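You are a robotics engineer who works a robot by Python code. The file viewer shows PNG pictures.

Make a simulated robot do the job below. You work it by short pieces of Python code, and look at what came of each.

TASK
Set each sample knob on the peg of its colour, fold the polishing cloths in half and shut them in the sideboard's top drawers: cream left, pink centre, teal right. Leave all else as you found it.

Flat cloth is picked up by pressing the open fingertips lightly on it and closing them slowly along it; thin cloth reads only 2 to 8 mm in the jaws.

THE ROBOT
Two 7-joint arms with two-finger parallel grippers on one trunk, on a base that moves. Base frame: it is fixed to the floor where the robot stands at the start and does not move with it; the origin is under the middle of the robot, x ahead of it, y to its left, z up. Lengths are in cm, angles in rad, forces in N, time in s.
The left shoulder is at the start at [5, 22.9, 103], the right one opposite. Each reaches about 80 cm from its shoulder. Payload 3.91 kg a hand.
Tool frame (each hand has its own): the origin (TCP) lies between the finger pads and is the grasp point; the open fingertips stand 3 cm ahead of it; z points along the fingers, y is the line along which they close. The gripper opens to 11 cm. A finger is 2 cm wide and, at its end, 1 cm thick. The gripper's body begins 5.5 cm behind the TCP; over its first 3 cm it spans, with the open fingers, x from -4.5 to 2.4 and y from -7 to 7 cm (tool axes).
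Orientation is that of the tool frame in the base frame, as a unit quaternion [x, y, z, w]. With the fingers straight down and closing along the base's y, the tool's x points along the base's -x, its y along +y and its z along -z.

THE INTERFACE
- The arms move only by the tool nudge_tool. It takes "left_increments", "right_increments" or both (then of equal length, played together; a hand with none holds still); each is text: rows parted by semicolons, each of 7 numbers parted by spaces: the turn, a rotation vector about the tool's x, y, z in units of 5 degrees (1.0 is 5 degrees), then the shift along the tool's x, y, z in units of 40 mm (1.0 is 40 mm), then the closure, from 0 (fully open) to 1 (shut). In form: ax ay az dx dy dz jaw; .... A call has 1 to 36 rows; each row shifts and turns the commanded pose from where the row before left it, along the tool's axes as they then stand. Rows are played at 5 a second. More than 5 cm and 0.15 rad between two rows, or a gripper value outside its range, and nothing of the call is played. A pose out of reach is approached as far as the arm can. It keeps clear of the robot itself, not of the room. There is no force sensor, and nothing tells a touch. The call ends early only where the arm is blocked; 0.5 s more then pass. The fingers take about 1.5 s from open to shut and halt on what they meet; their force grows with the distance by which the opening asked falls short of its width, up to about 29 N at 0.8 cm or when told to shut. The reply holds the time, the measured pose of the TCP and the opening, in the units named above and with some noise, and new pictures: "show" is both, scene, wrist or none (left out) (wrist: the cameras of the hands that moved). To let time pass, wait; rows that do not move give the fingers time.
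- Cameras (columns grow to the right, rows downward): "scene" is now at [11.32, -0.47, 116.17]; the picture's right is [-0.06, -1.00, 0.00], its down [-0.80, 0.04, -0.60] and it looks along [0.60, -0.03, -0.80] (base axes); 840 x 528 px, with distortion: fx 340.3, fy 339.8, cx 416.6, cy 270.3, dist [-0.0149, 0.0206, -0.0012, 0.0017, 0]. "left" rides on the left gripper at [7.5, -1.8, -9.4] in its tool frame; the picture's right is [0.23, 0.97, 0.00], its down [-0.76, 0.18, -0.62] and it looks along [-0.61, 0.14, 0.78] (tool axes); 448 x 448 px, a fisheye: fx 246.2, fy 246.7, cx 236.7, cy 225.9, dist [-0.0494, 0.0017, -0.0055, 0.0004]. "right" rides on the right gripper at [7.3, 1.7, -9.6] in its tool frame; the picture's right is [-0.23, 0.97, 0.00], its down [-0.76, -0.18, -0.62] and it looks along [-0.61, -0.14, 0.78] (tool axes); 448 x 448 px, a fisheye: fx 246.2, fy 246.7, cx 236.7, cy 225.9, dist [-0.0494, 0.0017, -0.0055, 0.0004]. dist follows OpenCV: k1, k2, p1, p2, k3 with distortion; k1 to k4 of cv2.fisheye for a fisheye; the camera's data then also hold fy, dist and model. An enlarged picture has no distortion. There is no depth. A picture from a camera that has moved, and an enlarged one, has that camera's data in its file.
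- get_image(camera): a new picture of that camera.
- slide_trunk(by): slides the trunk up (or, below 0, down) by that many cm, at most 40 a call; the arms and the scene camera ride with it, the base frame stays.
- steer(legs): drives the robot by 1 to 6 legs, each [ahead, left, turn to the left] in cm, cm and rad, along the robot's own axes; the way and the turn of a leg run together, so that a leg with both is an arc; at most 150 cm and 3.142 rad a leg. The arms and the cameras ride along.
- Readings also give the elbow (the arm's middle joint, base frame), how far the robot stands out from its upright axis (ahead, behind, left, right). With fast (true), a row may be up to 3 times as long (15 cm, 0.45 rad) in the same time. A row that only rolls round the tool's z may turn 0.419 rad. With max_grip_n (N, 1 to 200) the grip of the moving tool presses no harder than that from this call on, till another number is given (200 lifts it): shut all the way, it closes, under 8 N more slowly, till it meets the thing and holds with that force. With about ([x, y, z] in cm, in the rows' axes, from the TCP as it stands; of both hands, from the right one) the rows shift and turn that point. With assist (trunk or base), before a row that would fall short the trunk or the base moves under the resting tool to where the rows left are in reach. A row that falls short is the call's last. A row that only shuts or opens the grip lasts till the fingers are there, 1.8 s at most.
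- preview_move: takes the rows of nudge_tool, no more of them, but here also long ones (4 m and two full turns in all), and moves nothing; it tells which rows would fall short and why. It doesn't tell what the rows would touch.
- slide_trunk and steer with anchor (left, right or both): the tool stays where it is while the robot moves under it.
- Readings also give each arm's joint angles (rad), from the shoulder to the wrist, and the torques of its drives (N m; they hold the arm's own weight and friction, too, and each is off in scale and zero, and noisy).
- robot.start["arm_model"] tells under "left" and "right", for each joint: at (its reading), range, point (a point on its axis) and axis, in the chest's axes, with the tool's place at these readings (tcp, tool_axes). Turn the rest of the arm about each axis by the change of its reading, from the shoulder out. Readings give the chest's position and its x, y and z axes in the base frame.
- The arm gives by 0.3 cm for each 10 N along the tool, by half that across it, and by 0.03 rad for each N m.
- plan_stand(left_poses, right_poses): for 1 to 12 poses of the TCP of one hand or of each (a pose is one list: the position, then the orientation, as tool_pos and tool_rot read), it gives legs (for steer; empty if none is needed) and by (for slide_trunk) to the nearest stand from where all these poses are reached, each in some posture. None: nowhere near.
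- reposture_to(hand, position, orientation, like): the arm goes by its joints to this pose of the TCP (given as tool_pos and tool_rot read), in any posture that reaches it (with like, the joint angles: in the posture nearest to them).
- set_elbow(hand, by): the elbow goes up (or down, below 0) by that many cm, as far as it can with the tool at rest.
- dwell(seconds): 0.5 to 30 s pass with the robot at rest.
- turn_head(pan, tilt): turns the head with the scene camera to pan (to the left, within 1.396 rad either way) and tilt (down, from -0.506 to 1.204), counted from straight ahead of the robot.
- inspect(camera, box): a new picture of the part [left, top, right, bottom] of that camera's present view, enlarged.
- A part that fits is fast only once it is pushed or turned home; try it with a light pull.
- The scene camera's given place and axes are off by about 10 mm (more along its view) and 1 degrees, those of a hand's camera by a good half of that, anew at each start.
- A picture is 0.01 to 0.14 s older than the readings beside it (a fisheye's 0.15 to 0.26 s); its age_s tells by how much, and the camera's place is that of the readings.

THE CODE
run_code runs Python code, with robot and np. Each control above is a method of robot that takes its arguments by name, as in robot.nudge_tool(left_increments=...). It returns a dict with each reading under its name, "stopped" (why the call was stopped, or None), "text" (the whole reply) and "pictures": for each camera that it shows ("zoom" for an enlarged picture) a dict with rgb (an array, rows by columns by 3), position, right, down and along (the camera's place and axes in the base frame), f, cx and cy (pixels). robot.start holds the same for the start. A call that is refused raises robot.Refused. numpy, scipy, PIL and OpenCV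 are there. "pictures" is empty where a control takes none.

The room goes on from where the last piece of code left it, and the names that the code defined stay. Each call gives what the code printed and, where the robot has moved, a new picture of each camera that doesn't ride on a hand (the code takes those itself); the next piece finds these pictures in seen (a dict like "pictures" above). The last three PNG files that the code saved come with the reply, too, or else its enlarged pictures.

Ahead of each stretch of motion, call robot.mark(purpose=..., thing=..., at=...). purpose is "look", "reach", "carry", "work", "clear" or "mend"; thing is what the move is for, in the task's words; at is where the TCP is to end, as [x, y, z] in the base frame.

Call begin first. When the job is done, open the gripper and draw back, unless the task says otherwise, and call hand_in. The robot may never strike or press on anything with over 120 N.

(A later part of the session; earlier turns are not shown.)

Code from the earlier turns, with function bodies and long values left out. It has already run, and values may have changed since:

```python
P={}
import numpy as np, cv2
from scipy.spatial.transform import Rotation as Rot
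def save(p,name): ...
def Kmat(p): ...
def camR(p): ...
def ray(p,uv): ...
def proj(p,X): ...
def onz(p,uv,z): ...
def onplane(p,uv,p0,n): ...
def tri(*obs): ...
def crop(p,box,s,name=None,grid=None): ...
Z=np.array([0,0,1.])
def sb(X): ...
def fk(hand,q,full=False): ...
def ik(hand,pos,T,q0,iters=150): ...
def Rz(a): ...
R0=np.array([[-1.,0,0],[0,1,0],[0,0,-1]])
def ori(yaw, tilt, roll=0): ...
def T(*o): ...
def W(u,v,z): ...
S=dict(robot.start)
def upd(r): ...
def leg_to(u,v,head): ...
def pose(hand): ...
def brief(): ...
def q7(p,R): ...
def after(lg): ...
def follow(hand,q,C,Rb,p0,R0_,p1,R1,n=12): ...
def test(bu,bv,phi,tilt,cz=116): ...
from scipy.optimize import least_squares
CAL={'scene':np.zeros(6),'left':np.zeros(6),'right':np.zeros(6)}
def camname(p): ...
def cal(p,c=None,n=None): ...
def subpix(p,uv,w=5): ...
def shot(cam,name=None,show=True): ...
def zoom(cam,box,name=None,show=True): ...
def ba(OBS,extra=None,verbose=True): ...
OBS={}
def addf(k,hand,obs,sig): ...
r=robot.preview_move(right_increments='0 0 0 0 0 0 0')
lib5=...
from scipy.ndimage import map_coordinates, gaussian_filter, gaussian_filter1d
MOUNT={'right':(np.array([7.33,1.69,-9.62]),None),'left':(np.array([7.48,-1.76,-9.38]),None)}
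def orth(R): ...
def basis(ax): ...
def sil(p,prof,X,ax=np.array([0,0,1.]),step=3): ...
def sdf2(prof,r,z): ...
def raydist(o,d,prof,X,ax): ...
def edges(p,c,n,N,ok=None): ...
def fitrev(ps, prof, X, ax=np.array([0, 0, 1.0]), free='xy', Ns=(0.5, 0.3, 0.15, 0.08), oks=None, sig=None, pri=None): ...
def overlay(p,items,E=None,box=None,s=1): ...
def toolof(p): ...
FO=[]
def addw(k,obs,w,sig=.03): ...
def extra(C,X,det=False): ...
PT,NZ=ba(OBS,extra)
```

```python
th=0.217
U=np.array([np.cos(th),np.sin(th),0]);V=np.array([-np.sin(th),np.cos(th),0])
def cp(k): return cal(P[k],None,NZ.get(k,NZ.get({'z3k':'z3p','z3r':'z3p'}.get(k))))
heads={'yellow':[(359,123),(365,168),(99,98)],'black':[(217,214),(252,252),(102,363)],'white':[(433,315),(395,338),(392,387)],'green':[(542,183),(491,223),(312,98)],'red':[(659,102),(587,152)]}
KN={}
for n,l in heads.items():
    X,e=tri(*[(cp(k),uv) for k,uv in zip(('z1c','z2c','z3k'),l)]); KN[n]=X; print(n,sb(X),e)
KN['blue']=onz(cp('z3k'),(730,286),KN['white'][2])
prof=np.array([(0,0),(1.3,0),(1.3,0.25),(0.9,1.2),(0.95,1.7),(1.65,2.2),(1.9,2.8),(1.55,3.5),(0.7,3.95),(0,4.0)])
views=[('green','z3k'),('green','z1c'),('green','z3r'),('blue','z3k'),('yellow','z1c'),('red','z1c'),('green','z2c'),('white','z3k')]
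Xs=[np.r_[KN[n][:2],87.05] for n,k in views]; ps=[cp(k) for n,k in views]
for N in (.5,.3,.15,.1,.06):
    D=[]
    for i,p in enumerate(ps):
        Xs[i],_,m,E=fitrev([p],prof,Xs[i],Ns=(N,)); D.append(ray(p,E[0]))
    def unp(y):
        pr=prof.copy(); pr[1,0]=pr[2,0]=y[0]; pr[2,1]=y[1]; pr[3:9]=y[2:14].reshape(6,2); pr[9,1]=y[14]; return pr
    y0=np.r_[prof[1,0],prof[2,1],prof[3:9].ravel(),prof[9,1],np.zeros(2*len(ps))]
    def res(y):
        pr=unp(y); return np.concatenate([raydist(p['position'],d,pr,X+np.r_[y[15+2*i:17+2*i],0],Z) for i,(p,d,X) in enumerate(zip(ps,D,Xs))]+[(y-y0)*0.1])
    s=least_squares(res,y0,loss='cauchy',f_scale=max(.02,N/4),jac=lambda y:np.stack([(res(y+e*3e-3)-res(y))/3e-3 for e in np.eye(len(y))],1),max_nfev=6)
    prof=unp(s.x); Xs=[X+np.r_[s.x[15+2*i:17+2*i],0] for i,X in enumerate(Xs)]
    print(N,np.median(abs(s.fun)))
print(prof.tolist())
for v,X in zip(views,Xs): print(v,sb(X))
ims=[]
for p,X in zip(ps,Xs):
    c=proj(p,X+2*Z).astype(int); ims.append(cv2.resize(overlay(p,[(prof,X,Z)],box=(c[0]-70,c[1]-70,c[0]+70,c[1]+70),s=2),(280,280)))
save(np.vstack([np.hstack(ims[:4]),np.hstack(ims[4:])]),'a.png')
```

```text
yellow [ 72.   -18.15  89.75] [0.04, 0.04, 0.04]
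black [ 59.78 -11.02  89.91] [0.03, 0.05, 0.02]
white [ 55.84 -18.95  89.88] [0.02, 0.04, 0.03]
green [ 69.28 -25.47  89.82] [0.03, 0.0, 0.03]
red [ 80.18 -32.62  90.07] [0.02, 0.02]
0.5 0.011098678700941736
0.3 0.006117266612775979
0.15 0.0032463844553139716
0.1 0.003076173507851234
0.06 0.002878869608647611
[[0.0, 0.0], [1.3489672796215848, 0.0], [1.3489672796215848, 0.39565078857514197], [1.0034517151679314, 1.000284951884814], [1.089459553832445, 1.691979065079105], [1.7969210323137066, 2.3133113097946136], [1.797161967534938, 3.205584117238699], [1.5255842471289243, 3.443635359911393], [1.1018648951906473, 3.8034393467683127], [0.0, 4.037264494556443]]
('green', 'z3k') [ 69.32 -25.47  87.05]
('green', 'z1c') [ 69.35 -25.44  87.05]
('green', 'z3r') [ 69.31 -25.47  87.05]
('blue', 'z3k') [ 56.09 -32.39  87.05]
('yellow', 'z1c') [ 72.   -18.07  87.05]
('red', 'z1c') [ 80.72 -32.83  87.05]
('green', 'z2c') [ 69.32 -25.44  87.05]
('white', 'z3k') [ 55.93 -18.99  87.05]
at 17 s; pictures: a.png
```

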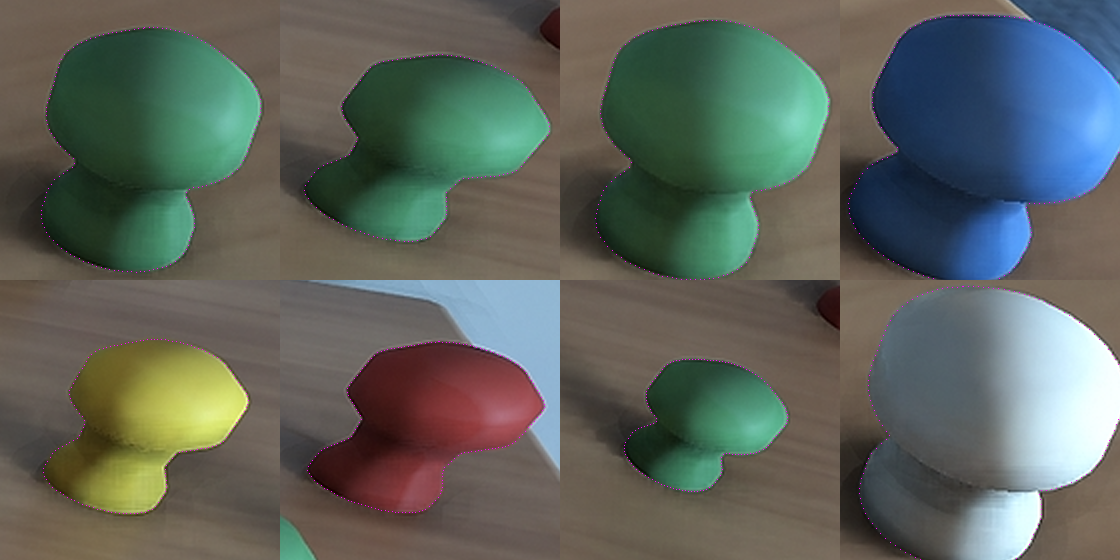

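```python
KP=prof.copy(); ZT=87.05; ZR=89.74
KN={n:np.r_[x[:2],ZT] for n,x in KN.items()}
for (n,k),X in zip(views,Xs): KN[n]=X
KN['red']=fitrev([cp('z1c'),cp('z2c')],KP,KN['red'])[0]; KN['black']=fitrev([cp('z3k'),cp('z4t'),cp('z1c')],KP,KN['black'])[0]
PG={}
for n,c in (('white','w'),('yellow','y'),('red','r'),('green','g'),('black','k')): PG[n]=np.mean([PT[c+'_'+s] for s in('fl','fr','nl','nr')],0)
PG['blue']=(PG['red']+PG['green'])/2
pp=np.array([(0,0),(0.35,0),(0.35,1.2),(0.1,1.6),(0,1.6)])
views=[('white','z3p'),('yellow','z3p'),('red','z3p'),('blue','z3p'),('white','z1a'),('yellow','z1a'),('green','z1b'),('black','z1b'),('red','z4p'),('green','z4p')]
Xs=[PG[n].copy() for n,k in views]; ps=[cp(k) for n,k in views]
for N in (.2,.15,.1,.08):
    D=[]
    for i,p in enumerate(ps):
        Xs[i],_,m,E=fitrev([p],pp,Xs[i],Ns=(N,)); D.append(ray(p,E[0]))
    unp=lambda y:np.array([(0,0),(y[0],0),(y[0],y[1]),(y[2],y[3]),(0,y[3])])
    y0=np.r_[pp[1,0],pp[2,1],pp[3],np.zeros(2*len(ps))]
    def res(y): return np.concatenate([raydist(p['position'],d,unp(y),X+np.r_[y[4+2*i:6+2*i],0],Z) for i,(p,d,X) in enumerate(zip(ps,D,Xs))]+[(y-y0)*0.1])
    s=least_squares(res,y0,loss='cauchy',f_scale=.02,jac=lambda y:np.stack([(res(y+e*3e-3)-res(y))/3e-3 for e in np.eye(len(y))],1),max_nfev=6)
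    pp=unp(s.x); Xs=[X+np.r_[s.x[4+2*i:6+2*i],0] for i,X in enumerate(Xs)]
print(pp.tolist()); PP=pp
for v,X in zip(views,Xs): print(v,sb(X),sb(PG[v[0]]))
for n in KN: print(n,sb(KN[n]))
ims=[]
for p,X in zip(ps,Xs):
    c=proj(p,X+.8*Z).astype(int); ims.append(cv2.resize(overlay(p,[(pp,X,Z)],box=(c[0]-35,c[1]-35,c[0]+35,c[1]+35),s=3),(210,210)))
save(np.vstack([np.hstack(ims[:5]),np.hstack(ims[5:])]),'a.png')

lib6=r'''
CMD={h:list(pose(h))+[1-S[h+'_gripper_width']/11] for h in('left','right')}
def jaw(w): return float(np.clip(1-w/11.,0,1))
def slerp(A,B,s): return A@Rot.from_rotvec(Rot.from_matrix(A.T@B).as_rotvec()*s).as_matrix()
def dense(start,wps,blend=4.):
    # waypoints (pos,R,jaw[,blend]); corners rounded; returns pos, R, jaw along a common parameter (one unit per leg)
    Ws=[tuple(start)]+[tuple(w) for w in wps]; n=len(Ws)-1
    def lin(t):
        i=min(int(t),n-1); s=t-i; a,b=Ws[i],Ws[i+1]; return a[0]+(b[0]-a[0])*s,slerp(a[1],b[1],s),a[2]+(b[2]-a[2])*s
    L=[max(np.linalg.norm(Ws[i+1][0]-Ws[i][0]),1e-6) for i in range(n)]; out=[]
    for t in np.linspace(0,n,60*n+1):
        k=int(round(t)); r=lin(t)
        if 0<k<n:
            bl=Ws[k][3] if len(Ws[k])>3 else blend
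            f0,f1=min(.5,bl/L[k-1]),min(.5,bl/L[k])
            if bl>0 and k-f0<t<k+f1:
                s=0.5*(t-k+f0)/f0 if t<k else .5+.5*(t-k)/f1
                A,B=lin(k-f0+f0*s),lin(k+f1*s); r=(A[0]+(B[0]-A[0])*s,slerp(A[1],B[1],s),A[2]+(B[2]-A[2])*s)
        out.append(r)
    return out
def timed(paths,v=4.,w=0.13,acc=2.0,n=None,dj=0.14):
    c=np.zeros(len(paths[0])-1)
    for d in paths:
        c=np.maximum(c,[max(np.linalg.norm(b[0]-a[0])/v,Rot.from_matrix(a[1].T@b[1]).magnitude()/w,abs(b[2]-a[2])/dj,1e-6) for a,b in zip(d[:-1],d[1:])])
    s=np.r_[0,np.cumsum(c)]; N=n or max(2,int(np.ceil(s[-1]+acc)))
    k=np.arange(N)+.5; sp=np.minimum(1,np.minimum(k,N-k)/max(acc,1e-6)); ts=np.cumsum(sp)/sp.sum()*s[-1]
    outs=[]
    for d in paths:
        o=[]
        for t in ts:
            i=min(np.searchsorted(s,t,'right')-1,len(d)-2); f=np.clip((t-s[i])/(s[i+1]-s[i]),0,1); a,b=d[i],d[i+1]
            o.append((a[0]+(b[0]-a[0])*f,slerp(a[1],b[1],f),a[2]+(b[2]-a[2])*f))
        outs.append(o)
    return outs
def torows(start,seq):
    p,R=start[0].copy(),start[1].copy(); rows=[]
    for p1,R1,j in seq:
        w=np.round(np.degrees(Rot.from_matrix(R.T@R1).as_rotvec())/5,4); d=np.round(R.T@(p1-p)/4,4)
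        rows.append(' '.join('%.4f'%x for x in (*w,*d,np.clip(j,0,1))))
        p=p+R@d*4; R=R@Rot.from_rotvec(np.radians(w*5)).as_matrix()
    return rows
def play(seqs,preview=False,**kw):
    rows={h:torows(CMD[h],s) for h,s in seqs.items()}; n=len(next(iter(rows.values())))
    if preview:
        k=int(np.ceil(n/36)); sub={h:s[::-1][::k][::-1] for h,s in seqs.items()}
        r=robot.preview_move(**{h+'_increments':'; '.join(torows(CMD[h],s)) for h,s in sub.items()}); print(n,'rows:',r['text']); return r
    for i in range(0,n,36):
        r=upd(robot.nudge_tool(**{h+'_increments':'; '.join(x[i:i+36]) for h,x in rows.items()},**kw))
        for h,s in seqs.items():
            e=s[min(i+36,n)-1]; CMD[h]=[e[0].copy(),e[1].copy(),e[2]]
            if r['stopped']: CMD[h][:2]=pose(h)
        if r['stopped']: print(r['text']); break
    for h in seqs:
        p,R=pose(h); print(h,'rows',n,'at',sb(p),'err',sb(p-CMD[h][0]),'rot err',np.degrees(sb(Rot.from_matrix(R@CMD[h][1].T).as_rotvec())),'w',S[h+'_gripper_width'],'q',S[h+'_joint angles'])
    return r
def plan(left=None,right=None,blend=4.,**tk):
    hs=[(h,w) for h,w in(('left',left),('right',right)) if w]
    return dict(zip([h for h,w in hs],timed([dense(CMD[h],w,blend) for h,w in hs],**tk)))
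def hold(seqs,n,j=None):
    return {h:s+[(s[-1][0],s[-1][1],s[-1][2] if j is None else j)]*n for h,s in seqs.items()}
def here(*hands): return {h:[tuple(CMD[h])] for h in hands}
def fused(h):
    p,R=pose(h); c=shot(h); p2,R2=toolof(c); return (p+p2)/2,slerp(R,R2,.5)
def resync(h):
    p,R=fused(h); CMD[h][0],CMD[h][1]=p,R
'''
open('lib6.py','w').write(lib6); exec(lib6); resync('right'); resync('left'); print(CMD)
```

```text
[[0.0, 0.0], [0.34216991836707455, 0.0], [0.34216991836707455, 1.1718955274081861], [0.16014839191438873, 1.4619116155464045], [0.0, 1.4619116155464045]]
('white', 'z3p') [88.46 27.03 89.74] [88.48 27.02 89.74]
('yellow', 'z3p') [88.46 19.01 89.74] [88.38 18.97 89.74]
('red', 'z3p') [88.45 11.01 89.74] [88.36 10.99 89.74]
('blue', 'z3p') [88.43  2.99 89.74] [88.37  2.99 89.74]
('white', 'z1a') [88.41 27.01 89.74] [88.48 27.02 89.74]
('yellow', 'z1a') [88.39 19.01 89.74] [88.38 18.97 89.74]
('green', 'z1b') [88.32 -5.   89.74] [88.38 -5.   89.74]
('black', 'z1b') [ 88.3  -12.99  89.74] [ 88.29 -12.99  89.74]
('red', 'z4p') [88.41 10.99 89.74] [88.36 10.99 89.74]
('green', 'z4p') [88.38 -5.02 89.74] [88.38 -5.   89.74]
yellow [ 72.   -18.07  87.05]
black [ 59.89 -11.06  87.05]
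white [ 55.93 -18.99  87.05]
green [ 69.32 -25.44  87.05]
red [ 80.71 -32.83  87.05]
blue [ 56.09 -32.39  87.05]
{'left': [array([26.98, 59.93, 99.32]), array([[-0.74, -0.67, -0.  ],
       [-0.67,  0.74, -0.  ],
       [ 0.  ,  0.  , -1.  ]]), 0.0009090909090908594], 'right': [array([ 45.56,  38.8 , 100.98]), array([[-0.74, -0.67,  0.  ],
       [-0.67,  0.74, -0.  ],
       [ 0.  , -0.  , -1.  ]]), 0.0]}
at 17 s; pictures: a.png
```

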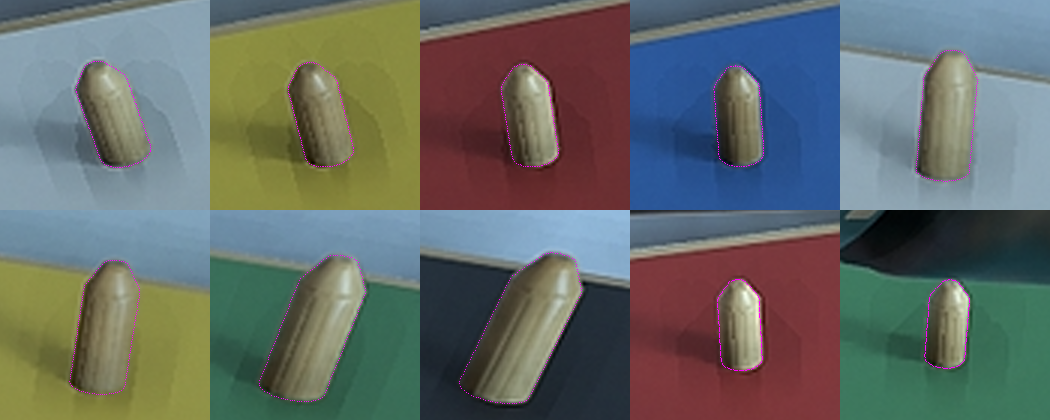

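```python
for n in PG: PG[n]=W(88.37+0.0025*(sb(PG[n])[1]-7),round(sb(PG[n])[1]),ZR)
TILT=np.radians(25); SH=sb(np.array(S['chest position'])+Rz(S['robot x, y, heading'][2])@np.array([5,-22.9,0])); print(SH)
def Rfor(X,k=0.6):
    x=sb(X); return ori(th+k*np.arctan2(x[1]-SH[1],x[0]-SH[0]),TILT)
def grasp(n):
    R=Rfor(KN[n]); return KN[n]+2.75*Z-1.2*R[:,2],R
g,Rg=grasp('black'); pre=g-5*Rg[:,2]
J=jaw(6.4)
sq=plan(right=[(pre+W(-1,5,3),Rg,J),(pre,Rg,J)],blend=5)
play(sq,preview=True)
Rp=Rfor(PG['black'])
sq2=plan(right=[(pre+W(-1,5,3),Rg,J),(pre,Rg,J),(g,Rg,J),(g+6*Z,Rg,J),(PG['black']+6*Z,Rp,J)])
play(sq2,preview=True);
```

```text
[ 27.56   4.07 116.11]
12 rows: right hand would fall short: row 7, 8 (row 7: joint 4 at its end (1 is at the shoulder); short by 1.0 cm and 0.035 rad; another posture of the arm reaches the last pose; with assist the robot looks for a place from which the rows are in reach)
21 rows: right hand would fall short: row 7, 8 (row 7: joint 4 at its end (1 is at the shoulder); short by 1.0 cm and 0.035 rad; another posture of the arm reaches the last pose; with assist the robot looks for a place from which the rows are in reach)
at 17 s; pictures: scene
```

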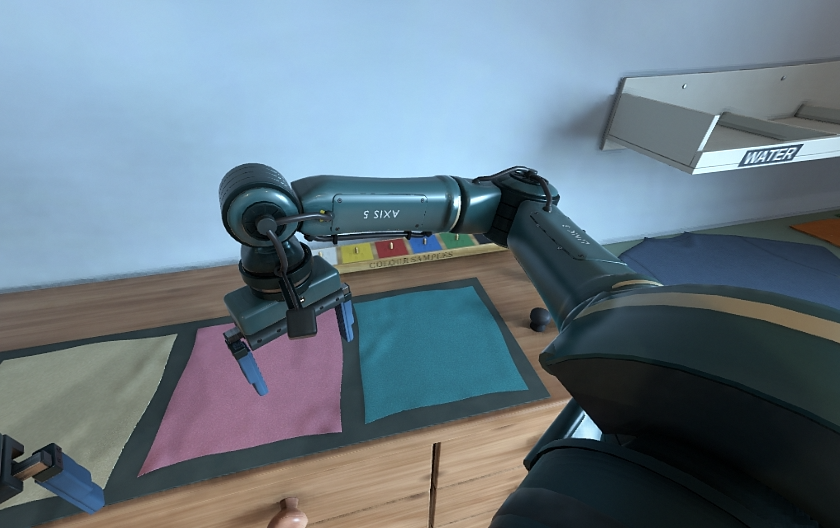

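```python
pre=g+4.5*Z
Rm=slerp(CMD['right'][1],Rg,.6)
wp=[(W(63,5,99),Rm,jaw(8),12),(pre+W(1,1,2.5),Rg,J,4),(pre,Rg,J)]
sq=plan(right=wp)
r=play(sq,preview=True)
play(plan(right=wp+[(g,Rg,J),(g+6*Z,Rg,J),(PG['black']+6*Z,Rp,J)]),preview=True)
if 'every row' in r['text']:
    robot.mark(purpose='reach',thing='black sample knob',at=list(g))
    play(sq); brief()
    c=shot('right','rk1')
```

```text
13 rows: every row is in reach
22 rows: every row is in reach
right rows 13 at [ 59.37 -10.94  95.43] err [-0.03 -0.01  0.04] rot err [ 0.27 -0.25  0.1 ] w 6.41 q [1.279, 2.126, -1.534, 2.337, -2.018, 1.093, -1.997]
t 20.6 base [11.42 21.47] 0.735 chest [ 11.82  21.51 115.95]
  left [39.17 52.69 99.45] z [-0. -0. -1.] y [-0.49  0.87  0.  ] w 10.99 q [1.436, 0.714, -1.339, 2.032, -1.599, 1.745, -1.838] elb [ 16.9   72.16 113.17]
  right [ 59.37 -10.94  95.43] z [ 0.41 -0.1  -0.9 ] y [0.26 0.97 0.01] w 6.41 q [1.279, 2.126, -1.534, 2.337, -2.018, 1.093, -1.997] elb [ 28.68 -26.8  120.33]
at 21 s; pictures: scene, rk1.png
```

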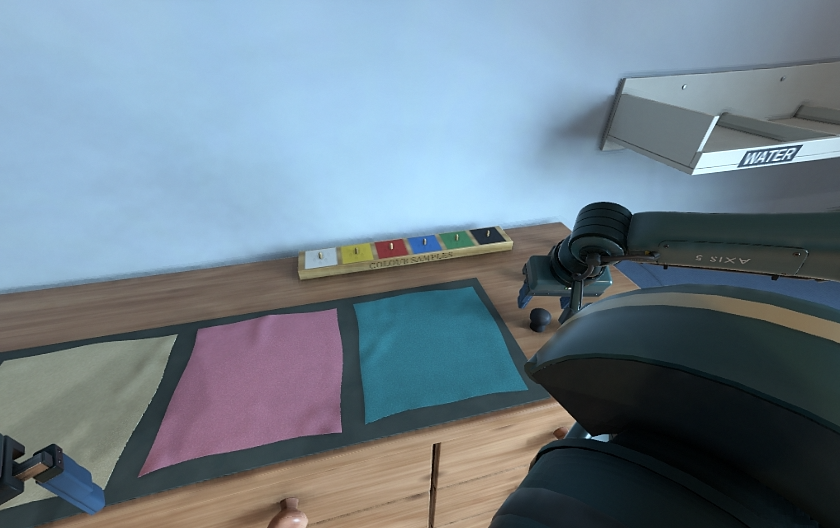

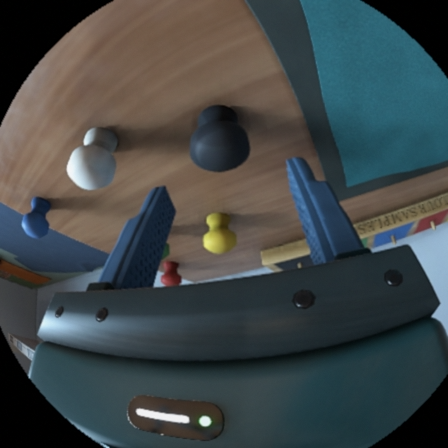

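```python
def zoomat(cam,X,half,name=None,base=None,show=False):
    b=base or shot(cam); q=cal(b); c=proj(q,X); px=max(38 if cam!='scene' else 44,half*b['f']/np.linalg.norm(X-q['position']))
    hx=px*(1.6 if cam=='scene' else 1); H,Wd=b['rgb'].shape[:2]
    x0=np.clip(c[0]-hx,0,Wd-2*hx); y0=np.clip(c[1]-px,0,H-2*px)
    return zoom(cam,[x0,y0,x0+2*hx,y0+2*px],name,show)
ims=[]
for n in ('black','white','yellow','blue'):
    z=zoomat('right',KN[n]+2*Z,3.2,'zk1'+n); q=cal(z)
    X,_,m,E=fitrev([q],KP,KN[n]); X2,_,m2,E=fitrev([q],KP,X,free='xyz',Ns=(.1,.06))
    print(n,sb(X-KN[n]),round(m,3),sb(X2-KN[n]),round(m2,3)); ims.append(overlay(q,[(KP,X2,Z)]))
p,R=toolof(P['rk1']); w=S['right_gripper_width']/2
for sy in(-1,1):
    z=zoomat('right',p+R@np.array([0,sy*w,3.]),1,'zk1f%d'%sy); im=z['rgb'].copy()
    us=proj(cal(z),[p+R@np.array([sx,sy*w,3.]) for sx in(-1,1)]); print(us)
    for u in us: cv2.circle(im,tuple(int(x) for x in u),3,(255,0,0),1)
    ims.append(im)
save(np.vstack([np.hstack(ims[:3]),np.hstack(ims[3:])]),'a.png')
```

```text
black [ 0.22 -0.08  0.  ] 0.021 [ 0.1  -0.02  0.19] 0.004
white [ 0.21 -0.19  0.  ] 0.022 [ 0.14 -0.02  0.18] 0.004
yellow [ 0.43 -0.14  0.  ] 0.022 [0.09 0.05 0.21] 0.004
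blue [ 0.3  -0.26  0.  ] 0.012 [ 0.26 -0.08  0.08] 0.005
[[273.98 310.78]
 [203.87 158.48]]
[[214.36 324.71]
 [194.26 149.66]]
at 21 s; pictures: a.png
```

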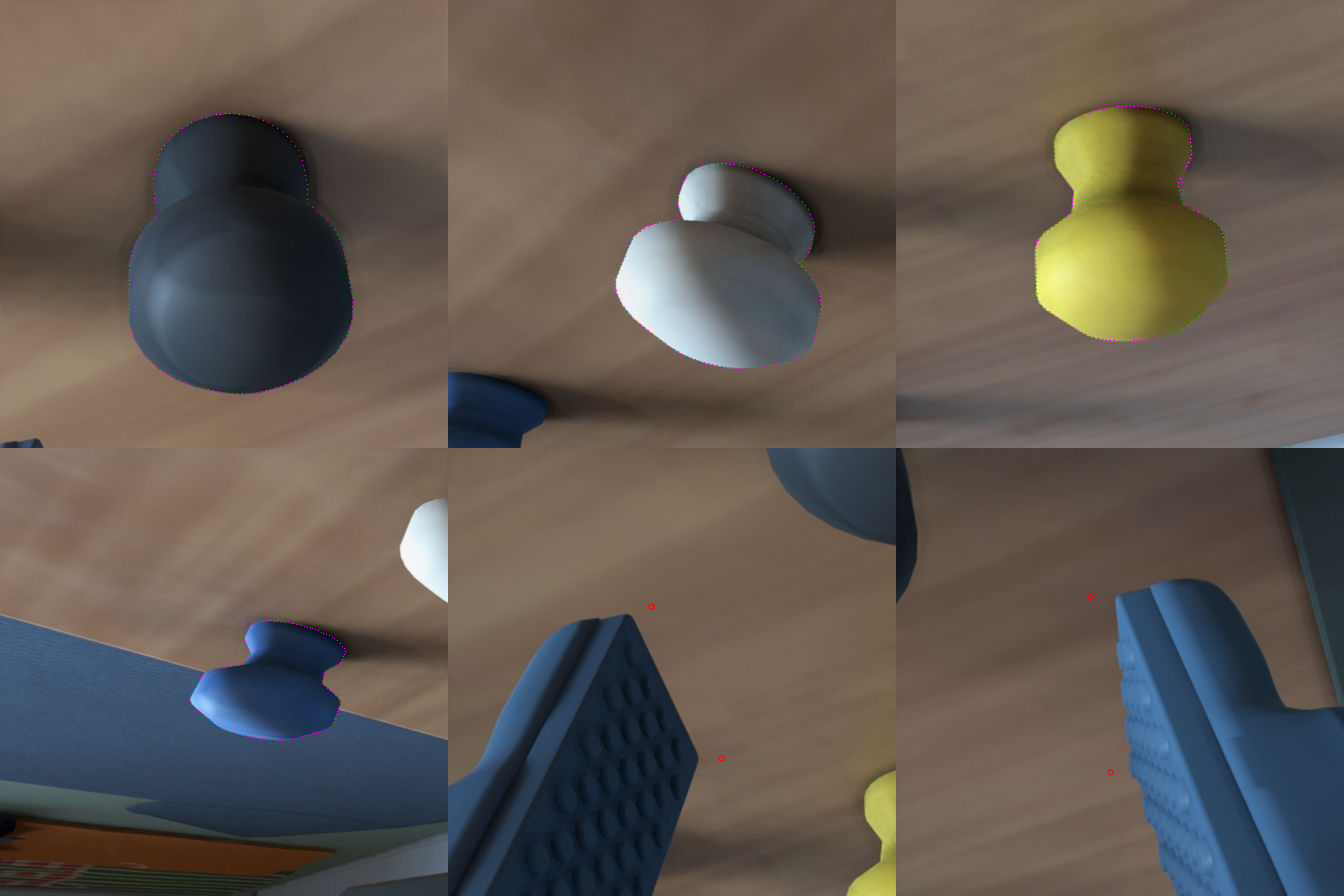

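```python
q=cp('z4f'); X=onz(q,[(627,281),(318,473)],97.98); print(np.linalg.norm(X[0]-X[1]))
p4,R4=toolof(P['r4']); print((X-p4)@R4)
for k,uvs in (('zrf1',[(335,235),(262,110)]),('zrf2',[(98,281),(100,141)])):
    print(k,(onplane(cal(P[k]),uvs,p4+3*R4[:,2],R4[:,2])-p4)@R4)
p,R=toolof(P['rk1'])
for k,uvs in (('zk1f-1',[(697-448,759-448),(629-448,615-448)]),('zk1f1',[(1131-896,775-448),(1117-896,597-448)])):
    print(k,(onplane(cal(P[k]),uvs,p+3*R[:,2],R[:,2])-p)@R)
z=zoomat('scene',p+2*R[:,2],4,'zs5'); im=z['rgb'].copy()
for u in proj(cal(z),[p+R@np.array([sx,sy*w,3.]) for sx in(-1,1) for sy in(-1,1)]): cv2.circle(im,tuple(int(x) for x in u),3,(255,0,0),1)
save(im,'a.png')
```

```text
11.088109037687893
[[ 1.12 -5.56  3.07]
 [ 0.98  5.52  3.06]]
zrf1 [[-0.97 -5.51  3.  ]
 [ 0.97 -5.51  3.  ]]
zrf2 [[-0.93  5.51  3.  ]
 [ 0.95  5.51  3.  ]]
zk1f-1 [[-0.94 -3.48  3.  ]
 [ 0.96 -3.48  3.  ]]
zk1f1 [[-1.08  3.42  3.  ]
 [ 0.95  3.46  3.  ]]
at 21 s; pictures: a.png
```

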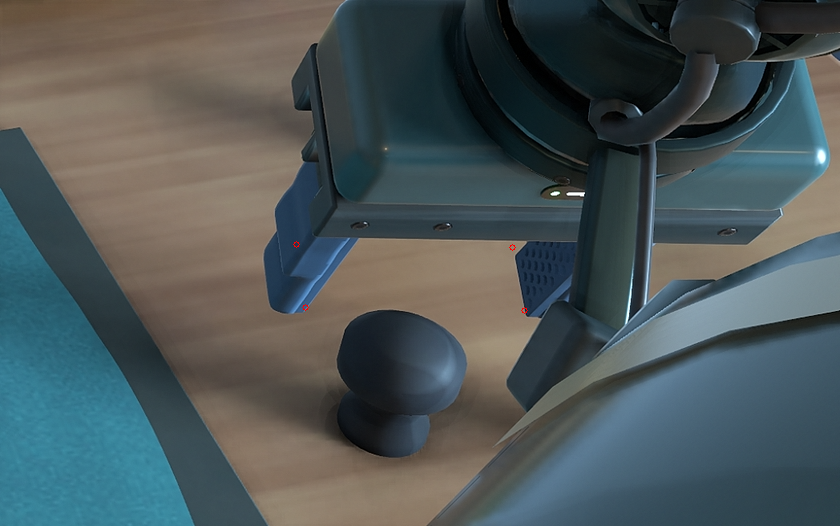

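```python
r=robot.get_image(camera='right'); print(r['taken'], r['pictures']['right']['age_s'], P['rk1']['age_s'],P['zk1f1']['age_s'])
ims=[]
for sy in(-1,1):
    z=zoomat('right',p+R@np.array([0,sy*w,3.]),1); im=z['rgb'].copy()
    us=proj(cal(z),[p+R@np.array([sx,sy*w,3.]) for sx in(-1,1)])
    for u in us: cv2.circle(im,tuple(int(x) for x in u),3,(255,0,0),1)
    ims.append(im)
save(np.hstack(ims),'a.png')
q=cal(P['zs5']); print((onplane(q,[(305,310),(527,316),(515,256)],p+3*R[:,2],R[:,2])-p)@R)
print(torows(CMD['right'],sq['right'])[-6:])
```

```text
0.252 0.252 0.252
[[ 1.09  3.23  3.  ]
 [ 1.17 -3.26  3.  ]
 [-0.74 -3.24  3.  ]]
['0.1929 -0.4753 0.8789 -0.0376 -0.9538 0.1306 0.2909', '0.1965 -0.4844 0.8953 0.0326 -0.9563 0.1074 0.3306', '0.1960 -0.4827 0.8924 0.1045 -0.9554 0.0711 0.3679', '0.1900 -0.4683 0.8658 0.0783 -0.9527 0.1139 0.4037', '0.0766 -0.1889 0.3491 0.2426 -0.5509 0.3298 0.4182', '0.0000 0.0000 -0.0000 0.1423 -0.1028 0.1651 0.4182']
at 21 s; pictures: a.png
```

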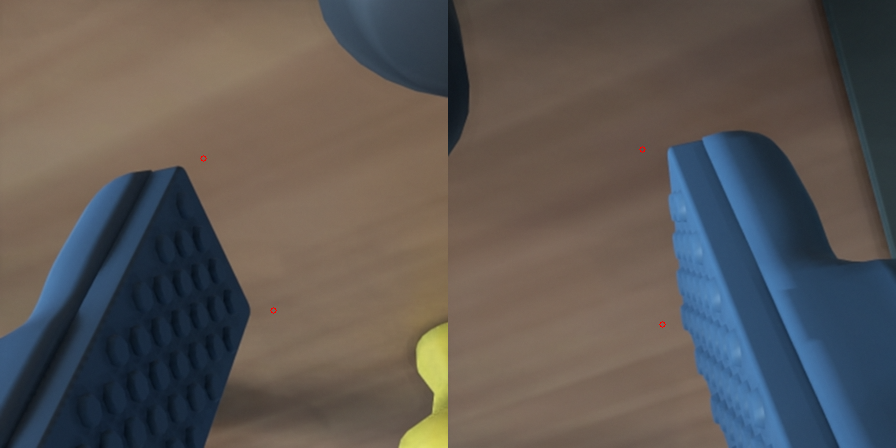

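```python
lib7=r'''
_torows=torows if '_torows' not in globals() else _torows
def torows(start,seq):
    js=[float(np.clip(s[2],0,1)) for s in seq]
    for i in range(len(js)-2,-1,-1):
        if abs(js[i]-js[i+1])<0.035: js[i]=js[i+1]
    j0=js[0]
    if 0<abs(j0-start[2])<0.035 and js[-1]!=j0:
        for i in range(len(js)):
            if js[i]!=j0: break
            js[i]=start[2]
    return _torows(start,[(s[0],s[1],j) for s,j in zip(seq,js)])
def cat(*sqs):
    return {h:sum((s[h] for s in sqs),[]) for h in sqs[0]}
def planfrom(sq,left=None,right=None,blend=4.,**tk):
    hs=[(h,w) for h,w in(('left',left),('right',right)) if w]
    return cat(sq,dict(zip([h for h,w in hs],timed([dense(sq[h][-1],w,blend) for h,w in hs],**tk))))
'''
open('lib7.py','w').write(lib7); exec(lib7)
g=g+W(.1,0,.15)
sq=hold(plan(right=[(g,Rg,J)],v=1.6),1); sq=hold(sq,1,1.0); sq=hold(sq,1)
play(sq,max_grip_n=25)
c=shot('right','rg1')
z=zoomat('right',KN['black']+2*Z,3.2,'zg1'); q=cal(z)
X,A,m,E=fitrev([q],KP,KN['black']+W(.1,0,.15),free='xyz'); p,R=toolof(z)
print(sb(X-KN['black']),m,'in tool',R.T@(X+2.75*Z-p)); save(overlay(q,[(KP,X,A)],E[0],s=1.5),'a.png')
```

```text
right rows 8 at [ 59.58 -10.84  91.04] err [0.08 0.09 0.  ] rot err [ 0.27 -0.25  0.1 ] w 3.41 q [1.271, 2.063, -1.695, 2.295, -2.175, 0.993, -1.901]
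[ 0.15 -0.16  0.31] 0.0073440940302880175 in tool [-0.01 -0.06  0.99]
at 23 s; pictures: scene, rg1.png, a.png
```

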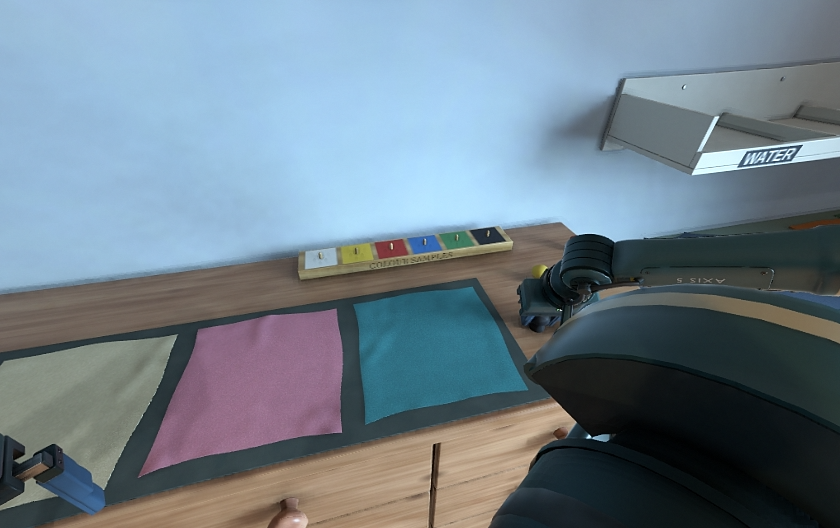

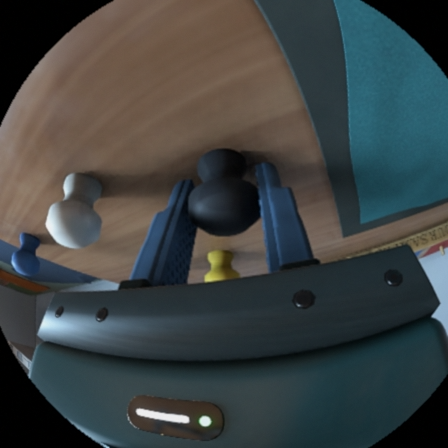

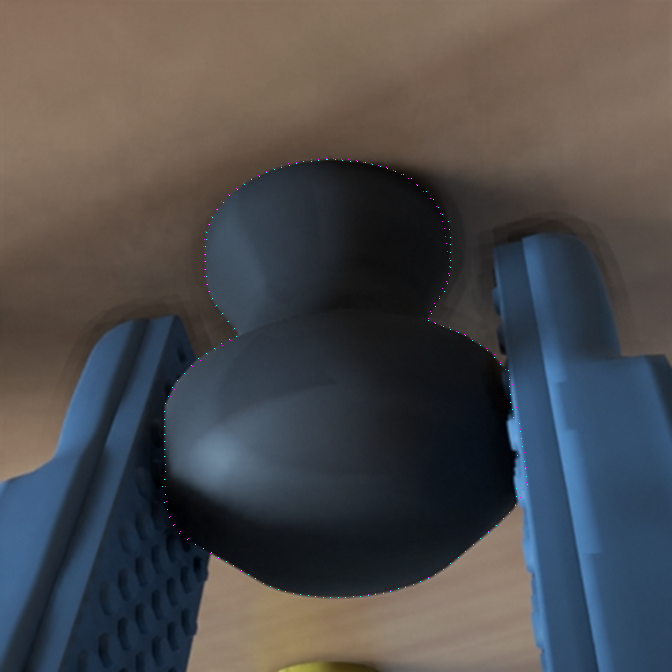

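```python
Kt=R.T@(X-p); At=R.T@Z
def carry(n,h=3.3,via=None):
    Rp=Rfor(PG[n]); tgt=PG[n]+h*Z-Rp@Kt; p0,R0_,j=CMD['right']
    top=max(tgt[2]+1.0,p0[2]+6)
    wp=[(np.r_[p0[:2],top],R0_,1.,4)]
    if via is not None: wp+=[(np.r_[via[:2],top],slerp(R0_,Rp,.5),1.,10)]
    wp+=[(np.r_[tgt[:2]-3*U[:2],top],Rp,1.,4),(tgt,Rp,1.)]
    sq=hold(plan(right=wp,v=3.6),1); r=play(sq,preview=True)
    if 'every row' in r['text']:
        robot.mark(purpose='carry',thing=n+' sample knob',at=list(tgt-h*Z)); play(sq)
carry('black')
c=shot('right','rh1')
z=zoomat('right',PG['black']+3*Z,5,'zh1',show=True)
zs=zoomat('scene',PG['black']+3*Z,5,'zhs1',show=True)
```

```text
13 rows: every row is in reach
right rows 13 at [ 87.89 -12.98  96.61] err [-0.04 -0.11 -0.07] rot err [ 0.12 -0.09  0.06] w 3.47 q [1.304, 1.309, -1.276, 1.042, -1.827, 1.166, -2.7]
at 26 s; pictures: scene, rh1.png, zh1.png, zhs1.png
```

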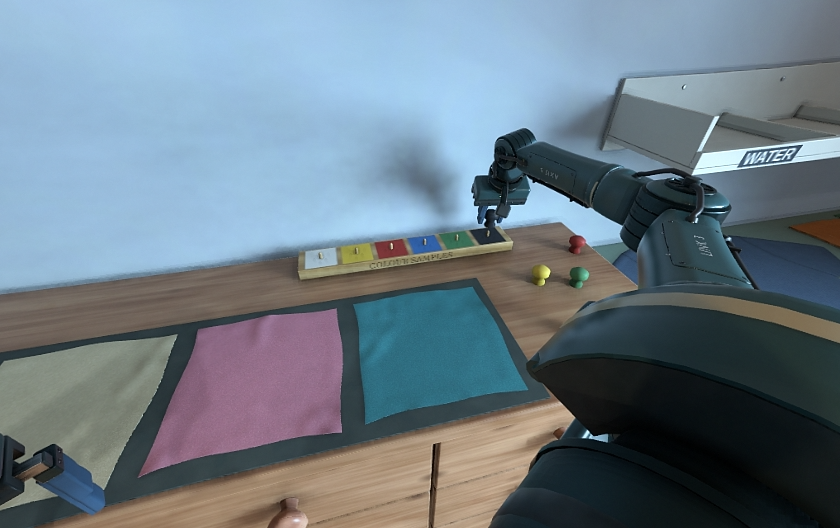

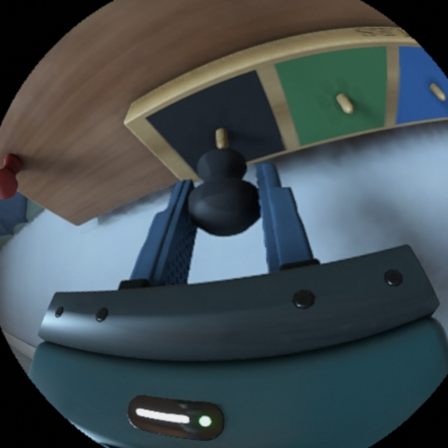

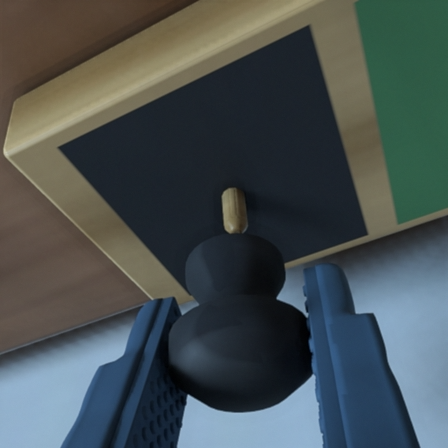

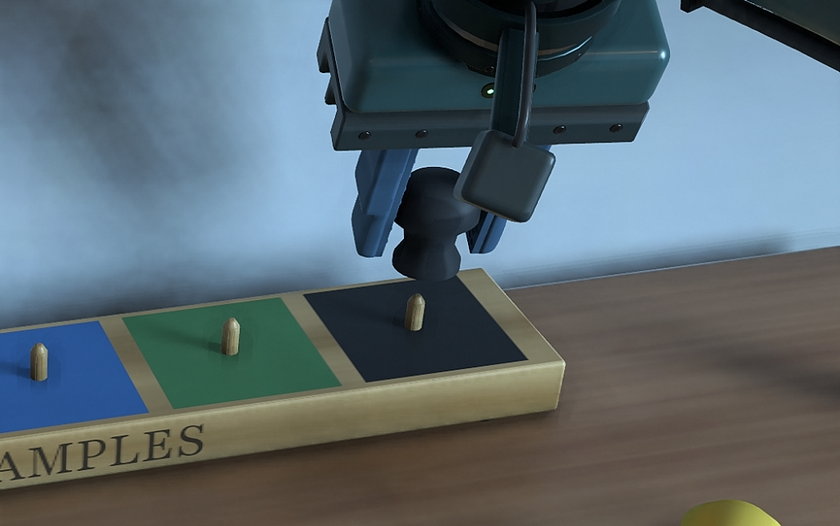

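```python
lib8=r'''
ORDER=['black','green','blue','red','yellow','white']
def fitrack(q,n,Ns=(.4,.2,.1),peg=True,X0=None):
    # shift of the rack (xyz, yaw) from the square borders and the peg in one picture
    i0=ORDER.index(n); t=np.linspace(-3.2,3.2,22); pts=[];dirs=[]
    for i in range(max(0,i0-1),min(6,i0+2)):
        c=np.array([0,8.*(i-i0),0])
        for s in(-3.5,3.5):
            pts+=[c+[s,x,0] for x in t]+[c+[x,s,0] for x in t]; dirs+=[[0,1,0]]*len(t)+[[1,0,0]]*len(t)
    pts=np.array(pts);dirs=np.array(dirs,float); y=np.zeros(4); o=np.array(q['position']); B=PG[n] if X0 is None else X0
    for N in Ns:
        Rr=Rz(th+y[3]); X=B+y[:3]; Pw=X+pts@Rr.T; c=proj(q,Pw); tg=proj(q,Pw+0.1*dirs@Rr.T)-c; tg/=np.linalg.norm(tg,axis=1)[:,None]
        nn=np.c_[-tg[:,1],tg[:,0]]; px=q['f']/np.linalg.norm(X-o); E=[];idx=[]
        for k in range(len(c)):
            if ((Pw[k]-o)@q['along'])<1: continue
            e=edges(q,c[k:k+1],nn[k:k+1],max(2,N*px))
            if len(e): E.append(e[0]); idx.append(k)
        D=ray(q,E)
        if peg:
            cs,ns=sil(q,PP,X); Ep=edges(q,cs[::2],ns[::2],max(2,N*px*.7)); Dp=ray(q,Ep)
        def res(y):
            Rr=Rz(th+y[3]); X=B+y[:3]; Pw=X+pts[idx]@Rr.T; m=np.cross(D,dirs[idx]@Rr.T); m/=np.linalg.norm(m,axis=1)[:,None]
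            r=[((Pw-o)*m).sum(1),y*[.02,.02,.02,.5]]
            if peg: r.append(raydist(o,Dp,PP,X,Z))
            return np.concatenate(r)
        s=least_squares(res,y,loss='cauchy',f_scale=max(.015,N/5),jac=lambda y:np.stack([(res(y+e*1e-3)-res(y-e*1e-3))/2e-3 for e in np.eye(4)],1),max_nfev=20); y=s.x
    return B+y[:3],y[3],float(np.median(abs(s.fun))),np.array(E)
def align(n,tag,peg=True):
    global Kt,At
    b=shot('right'); p,R=toolof(b); Xk=p+R@Kt
    zk=zoomat('right',Xk+1.9*(R@At),3.0,tag+'k',b); zp=zoomat('right',PG[n],6,tag+'p',b)
    qk,qp=cal(zk),cal(zp)
    X,A,m,E=fitrev([qk],KP,Xk,R@At,free='xyzt',Ns=(.25,.12,.06),pri=[1,1,1,.05,.05])
    Kt=R.T@(X-p); At=R.T@A
    Xp,yaw,m2,E2=fitrack(qp,n,peg=peg)
    print('knob in tool',Kt,'tilt',np.degrees(sb(A))[:2],round(m,3),'| peg shift',sb(Xp-PG[n]),round(np.degrees(yaw),2),round(m2,3),'| knob-peg',sb(X-Xp))
    zs=zoomat('scene',PG[n]+2.5*Z,4,tag+'s'); qs=cal(zs)
    Xs,_,ms,_=fitrev([qs],PP,PG[n],Ns=(.2,.1,.06)) if peg else (fitrack(qs,n,peg=False)[0],0,0,0)
    k0=Xs+(X-Xp); Xks,_,mk,_=fitrev([qs],KP,k0,A,free='xy',Ns=(.25,.12,.06))
    print('  head camera: peg shift',sb(Xs-PG[n]),'knob-peg',sb(Xks-Xs),round(mk,3))
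    im=overlay(qs,[(KP,Xks,A),(PP,Xs,Z)]); c=int(np.clip(proj(qs,Xs)[0],224,616))
    save(np.hstack([overlay(qk,[(KP,X,A)]),overlay(qp,[(PP,Xp,Z),(KP,X,A)],E2),im[40:488,c-224:c+224]]),'align.png')
    return X-Xp,Xks-Xs
'''
open('lib8.py','w').write(lib8); exec(lib8)
d,d2=align('black','a1')
```

```text
knob in tool [ 1.15 -0.06  3.5 ] tilt [-0.15 -0.38] 0.002 | peg shift [0.19 0.03 0.27] 0.16 0.012 | knob-peg [-0.13 -0.1   2.9 ]
  head camera: peg shift [ 0.06 -0.01  0.  ] knob-peg [-0.02 -0.16  2.9 ] 0.007
at 26 s; pictures: align.png
```

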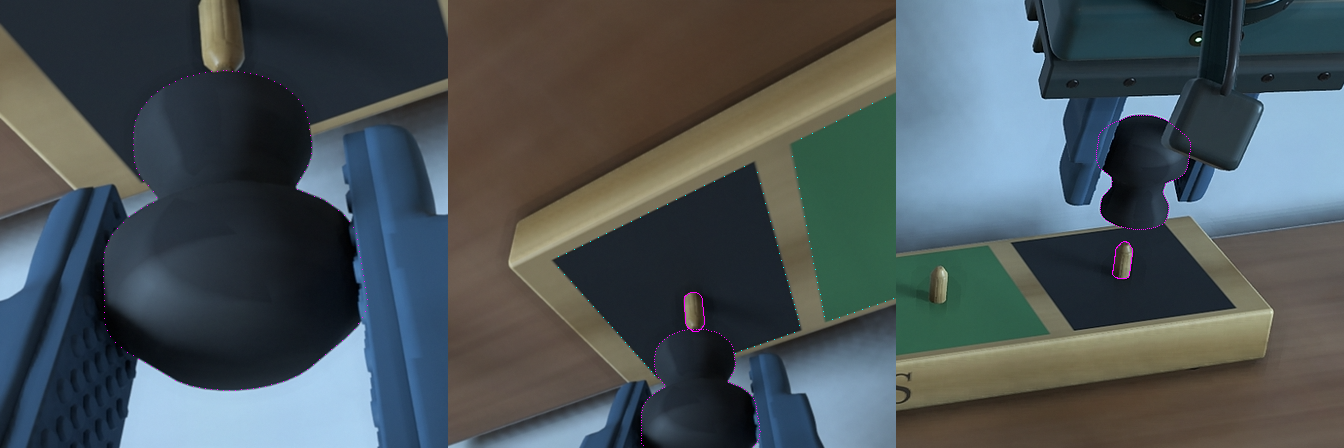

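```python
def shift(h,dv,n=2,j=None,rest=1,**kw):
    p0,R0_,j0=CMD[h]; dv=np.array(dv,float); dv=dv@np.array([U,V,Z])
    sq=hold(plan(**{h:[(p0+dv,R0_,j0 if j is None else j)]},n=n,acc=1.),rest); return play(sq,**kw)
shift('right',[0.15,0.11,-1.15],n=2)
d,d2=align('black','a2',peg=False)
```

```text
right rows 3 at [ 88.08 -12.77  95.45] err [ 0.   -0.02 -0.08] rot err [ 0.12 -0.09  0.06] w 3.47 q [1.281, 1.295, -1.283, 1.025, -1.822, 1.138, -2.698]
knob in tool [ 1.14 -0.06  3.5 ] tilt [-0.21 -0.41] 0.003 | peg shift [ 0.14 -0.09  0.02] 0.18 0.007 | knob-peg [0.06 0.09 1.95]
  head camera: peg shift [ 0.07 -0.02 -0.02] knob-peg [-0.19  0.22  1.95] 0.011
at 27 s; pictures: scene, align.png
```

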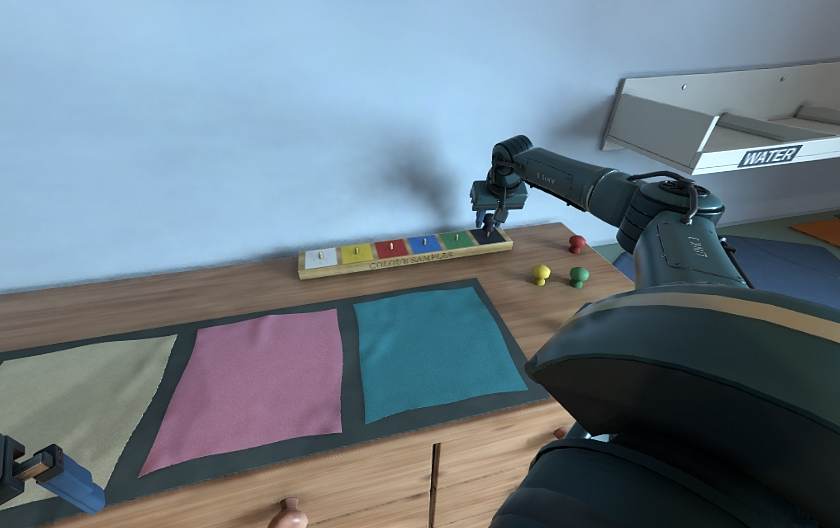

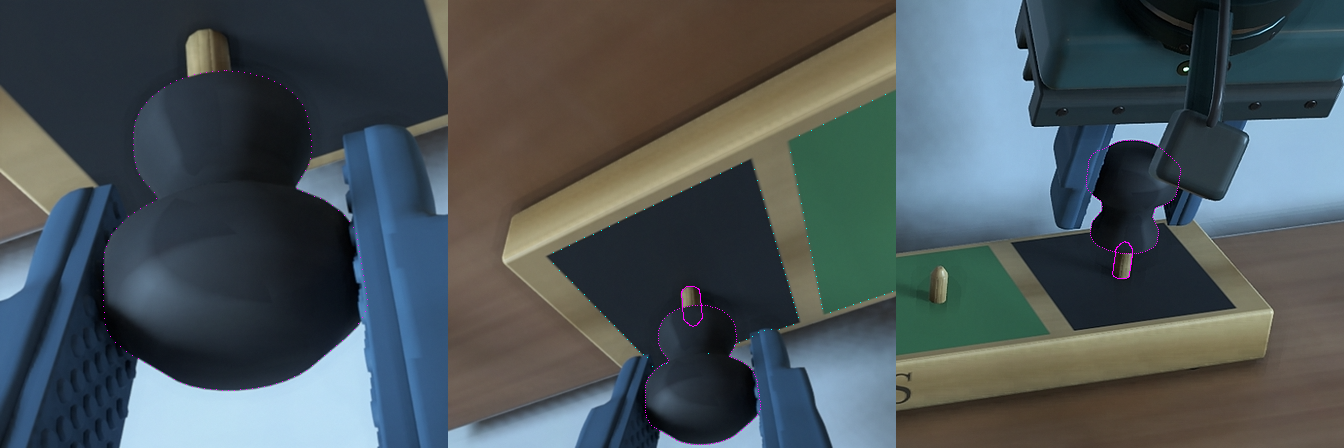

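```python
p0,R0_,j0=CMD['right']; tq0=np.array(S['right_joint torques'])
sq=hold(plan(right=[(p0+W(-.06,-.08,-.2),R0_,1.,0),(p0+W(-.06,-.08,-1.85),R0_,1.)],n=6,acc=1.),2)
play(sq); print(tq0,S['right_joint torques'])
d,d2=align('black','a3',peg=False)
```

```text
right rows 8 at [ 88.12 -12.86  93.63] err [ 0.1  -0.03 -0.05] rot err [ 0.12 -0.09  0.06] w 3.47 q [1.243, 1.292, -1.292, 1.019, -1.812, 1.091, -2.691]
[ 9.99  3.99  6.08 -0.28 -0.04 -0.33 -0.12] [10.36, 3.75, 6.17, 0.0, -0.11, -0.23, -0.14]
knob in tool [ 1.15 -0.06  3.49] tilt [-0.3  -0.38] 0.004 | peg shift [ 0.19 -0.06  0.22] 0.22 0.009 | knob-peg [-0.02  0.04 -0.01]
  head camera: peg shift [ 0.07 -0.02 -0.02] knob-peg [-0.05  0.04 -0.01] 0.008
at 29 s; pictures: scene, align.png
```

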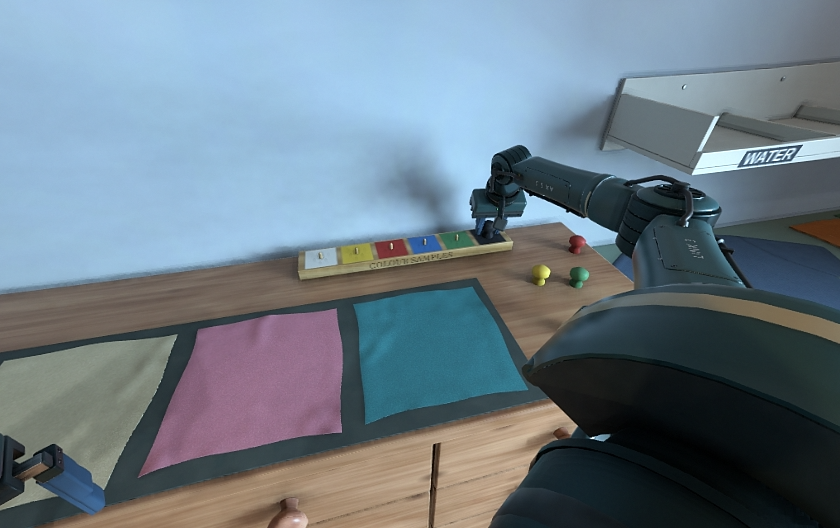

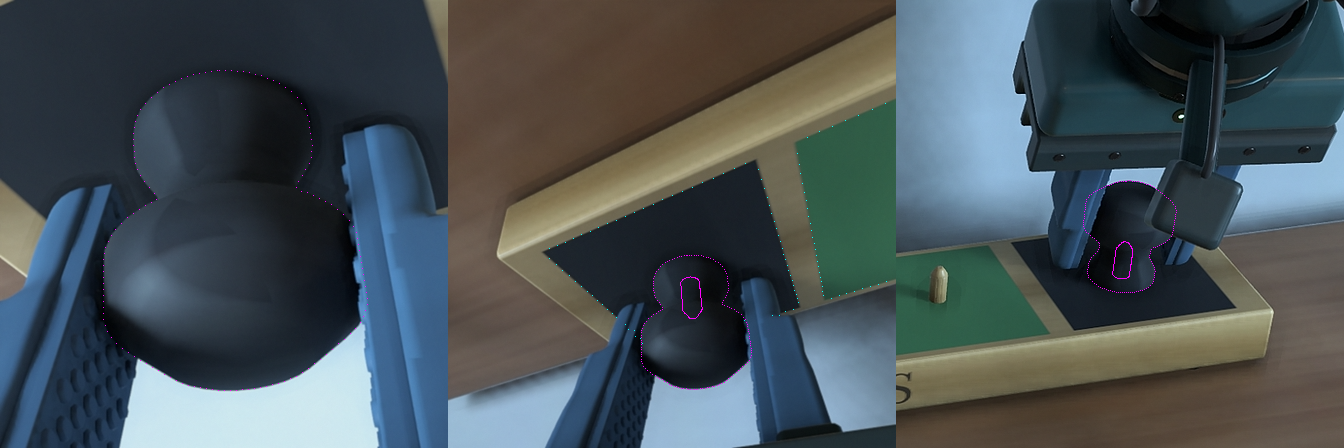

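```python
tq0=np.array(S['right_joint torques'])
shift('right',[0,0,-0.22],n=1,rest=2); print(tq0,S['right_joint torques'])
def force(h,t0,t1):
    p,R,pts,axs=fk(h,S[h+'_joint angles'],True); Jm=np.cross(axs,p-pts)/100; Rb=np.array(S['chest axes']).T
    return sb(Rb@np.linalg.lstsq(Jm,np.array(t1)-np.array(t0),rcond=None)[0])
print('force on the room',force('right',tq0,S['right_joint torques']))
d,d2=align('black','a4',peg=False)
```

```text
right rows 3 at [ 88.12 -12.86  93.6 ] err [ 0.1  -0.03  0.14] rot err [ 0.1  -0.2   0.06] w 3.47 q [1.239, 1.29, -1.292, 1.018, -1.812, 1.087, -2.691]
[10.36  3.75  6.17  0.   -0.11 -0.23 -0.14] [8.93, 3.65, 4.92, -0.32, 0.03, 0.02, -0.05]
force on the room [-0.04 -0.58 -3.3 ]
knob in tool [ 1.12 -0.07  3.51] tilt [-0.76 -0.18] 0.003 | peg shift [-0.14 -0.    0.25] 0.23 0.005 | knob-peg [ 0.34  0.03 -0.04]
  head camera: peg shift [ 0.05 -0.02 -0.01] knob-peg [-0.    0.03 -0.04] 0.009
at 30 s; pictures: scene, align.png
```

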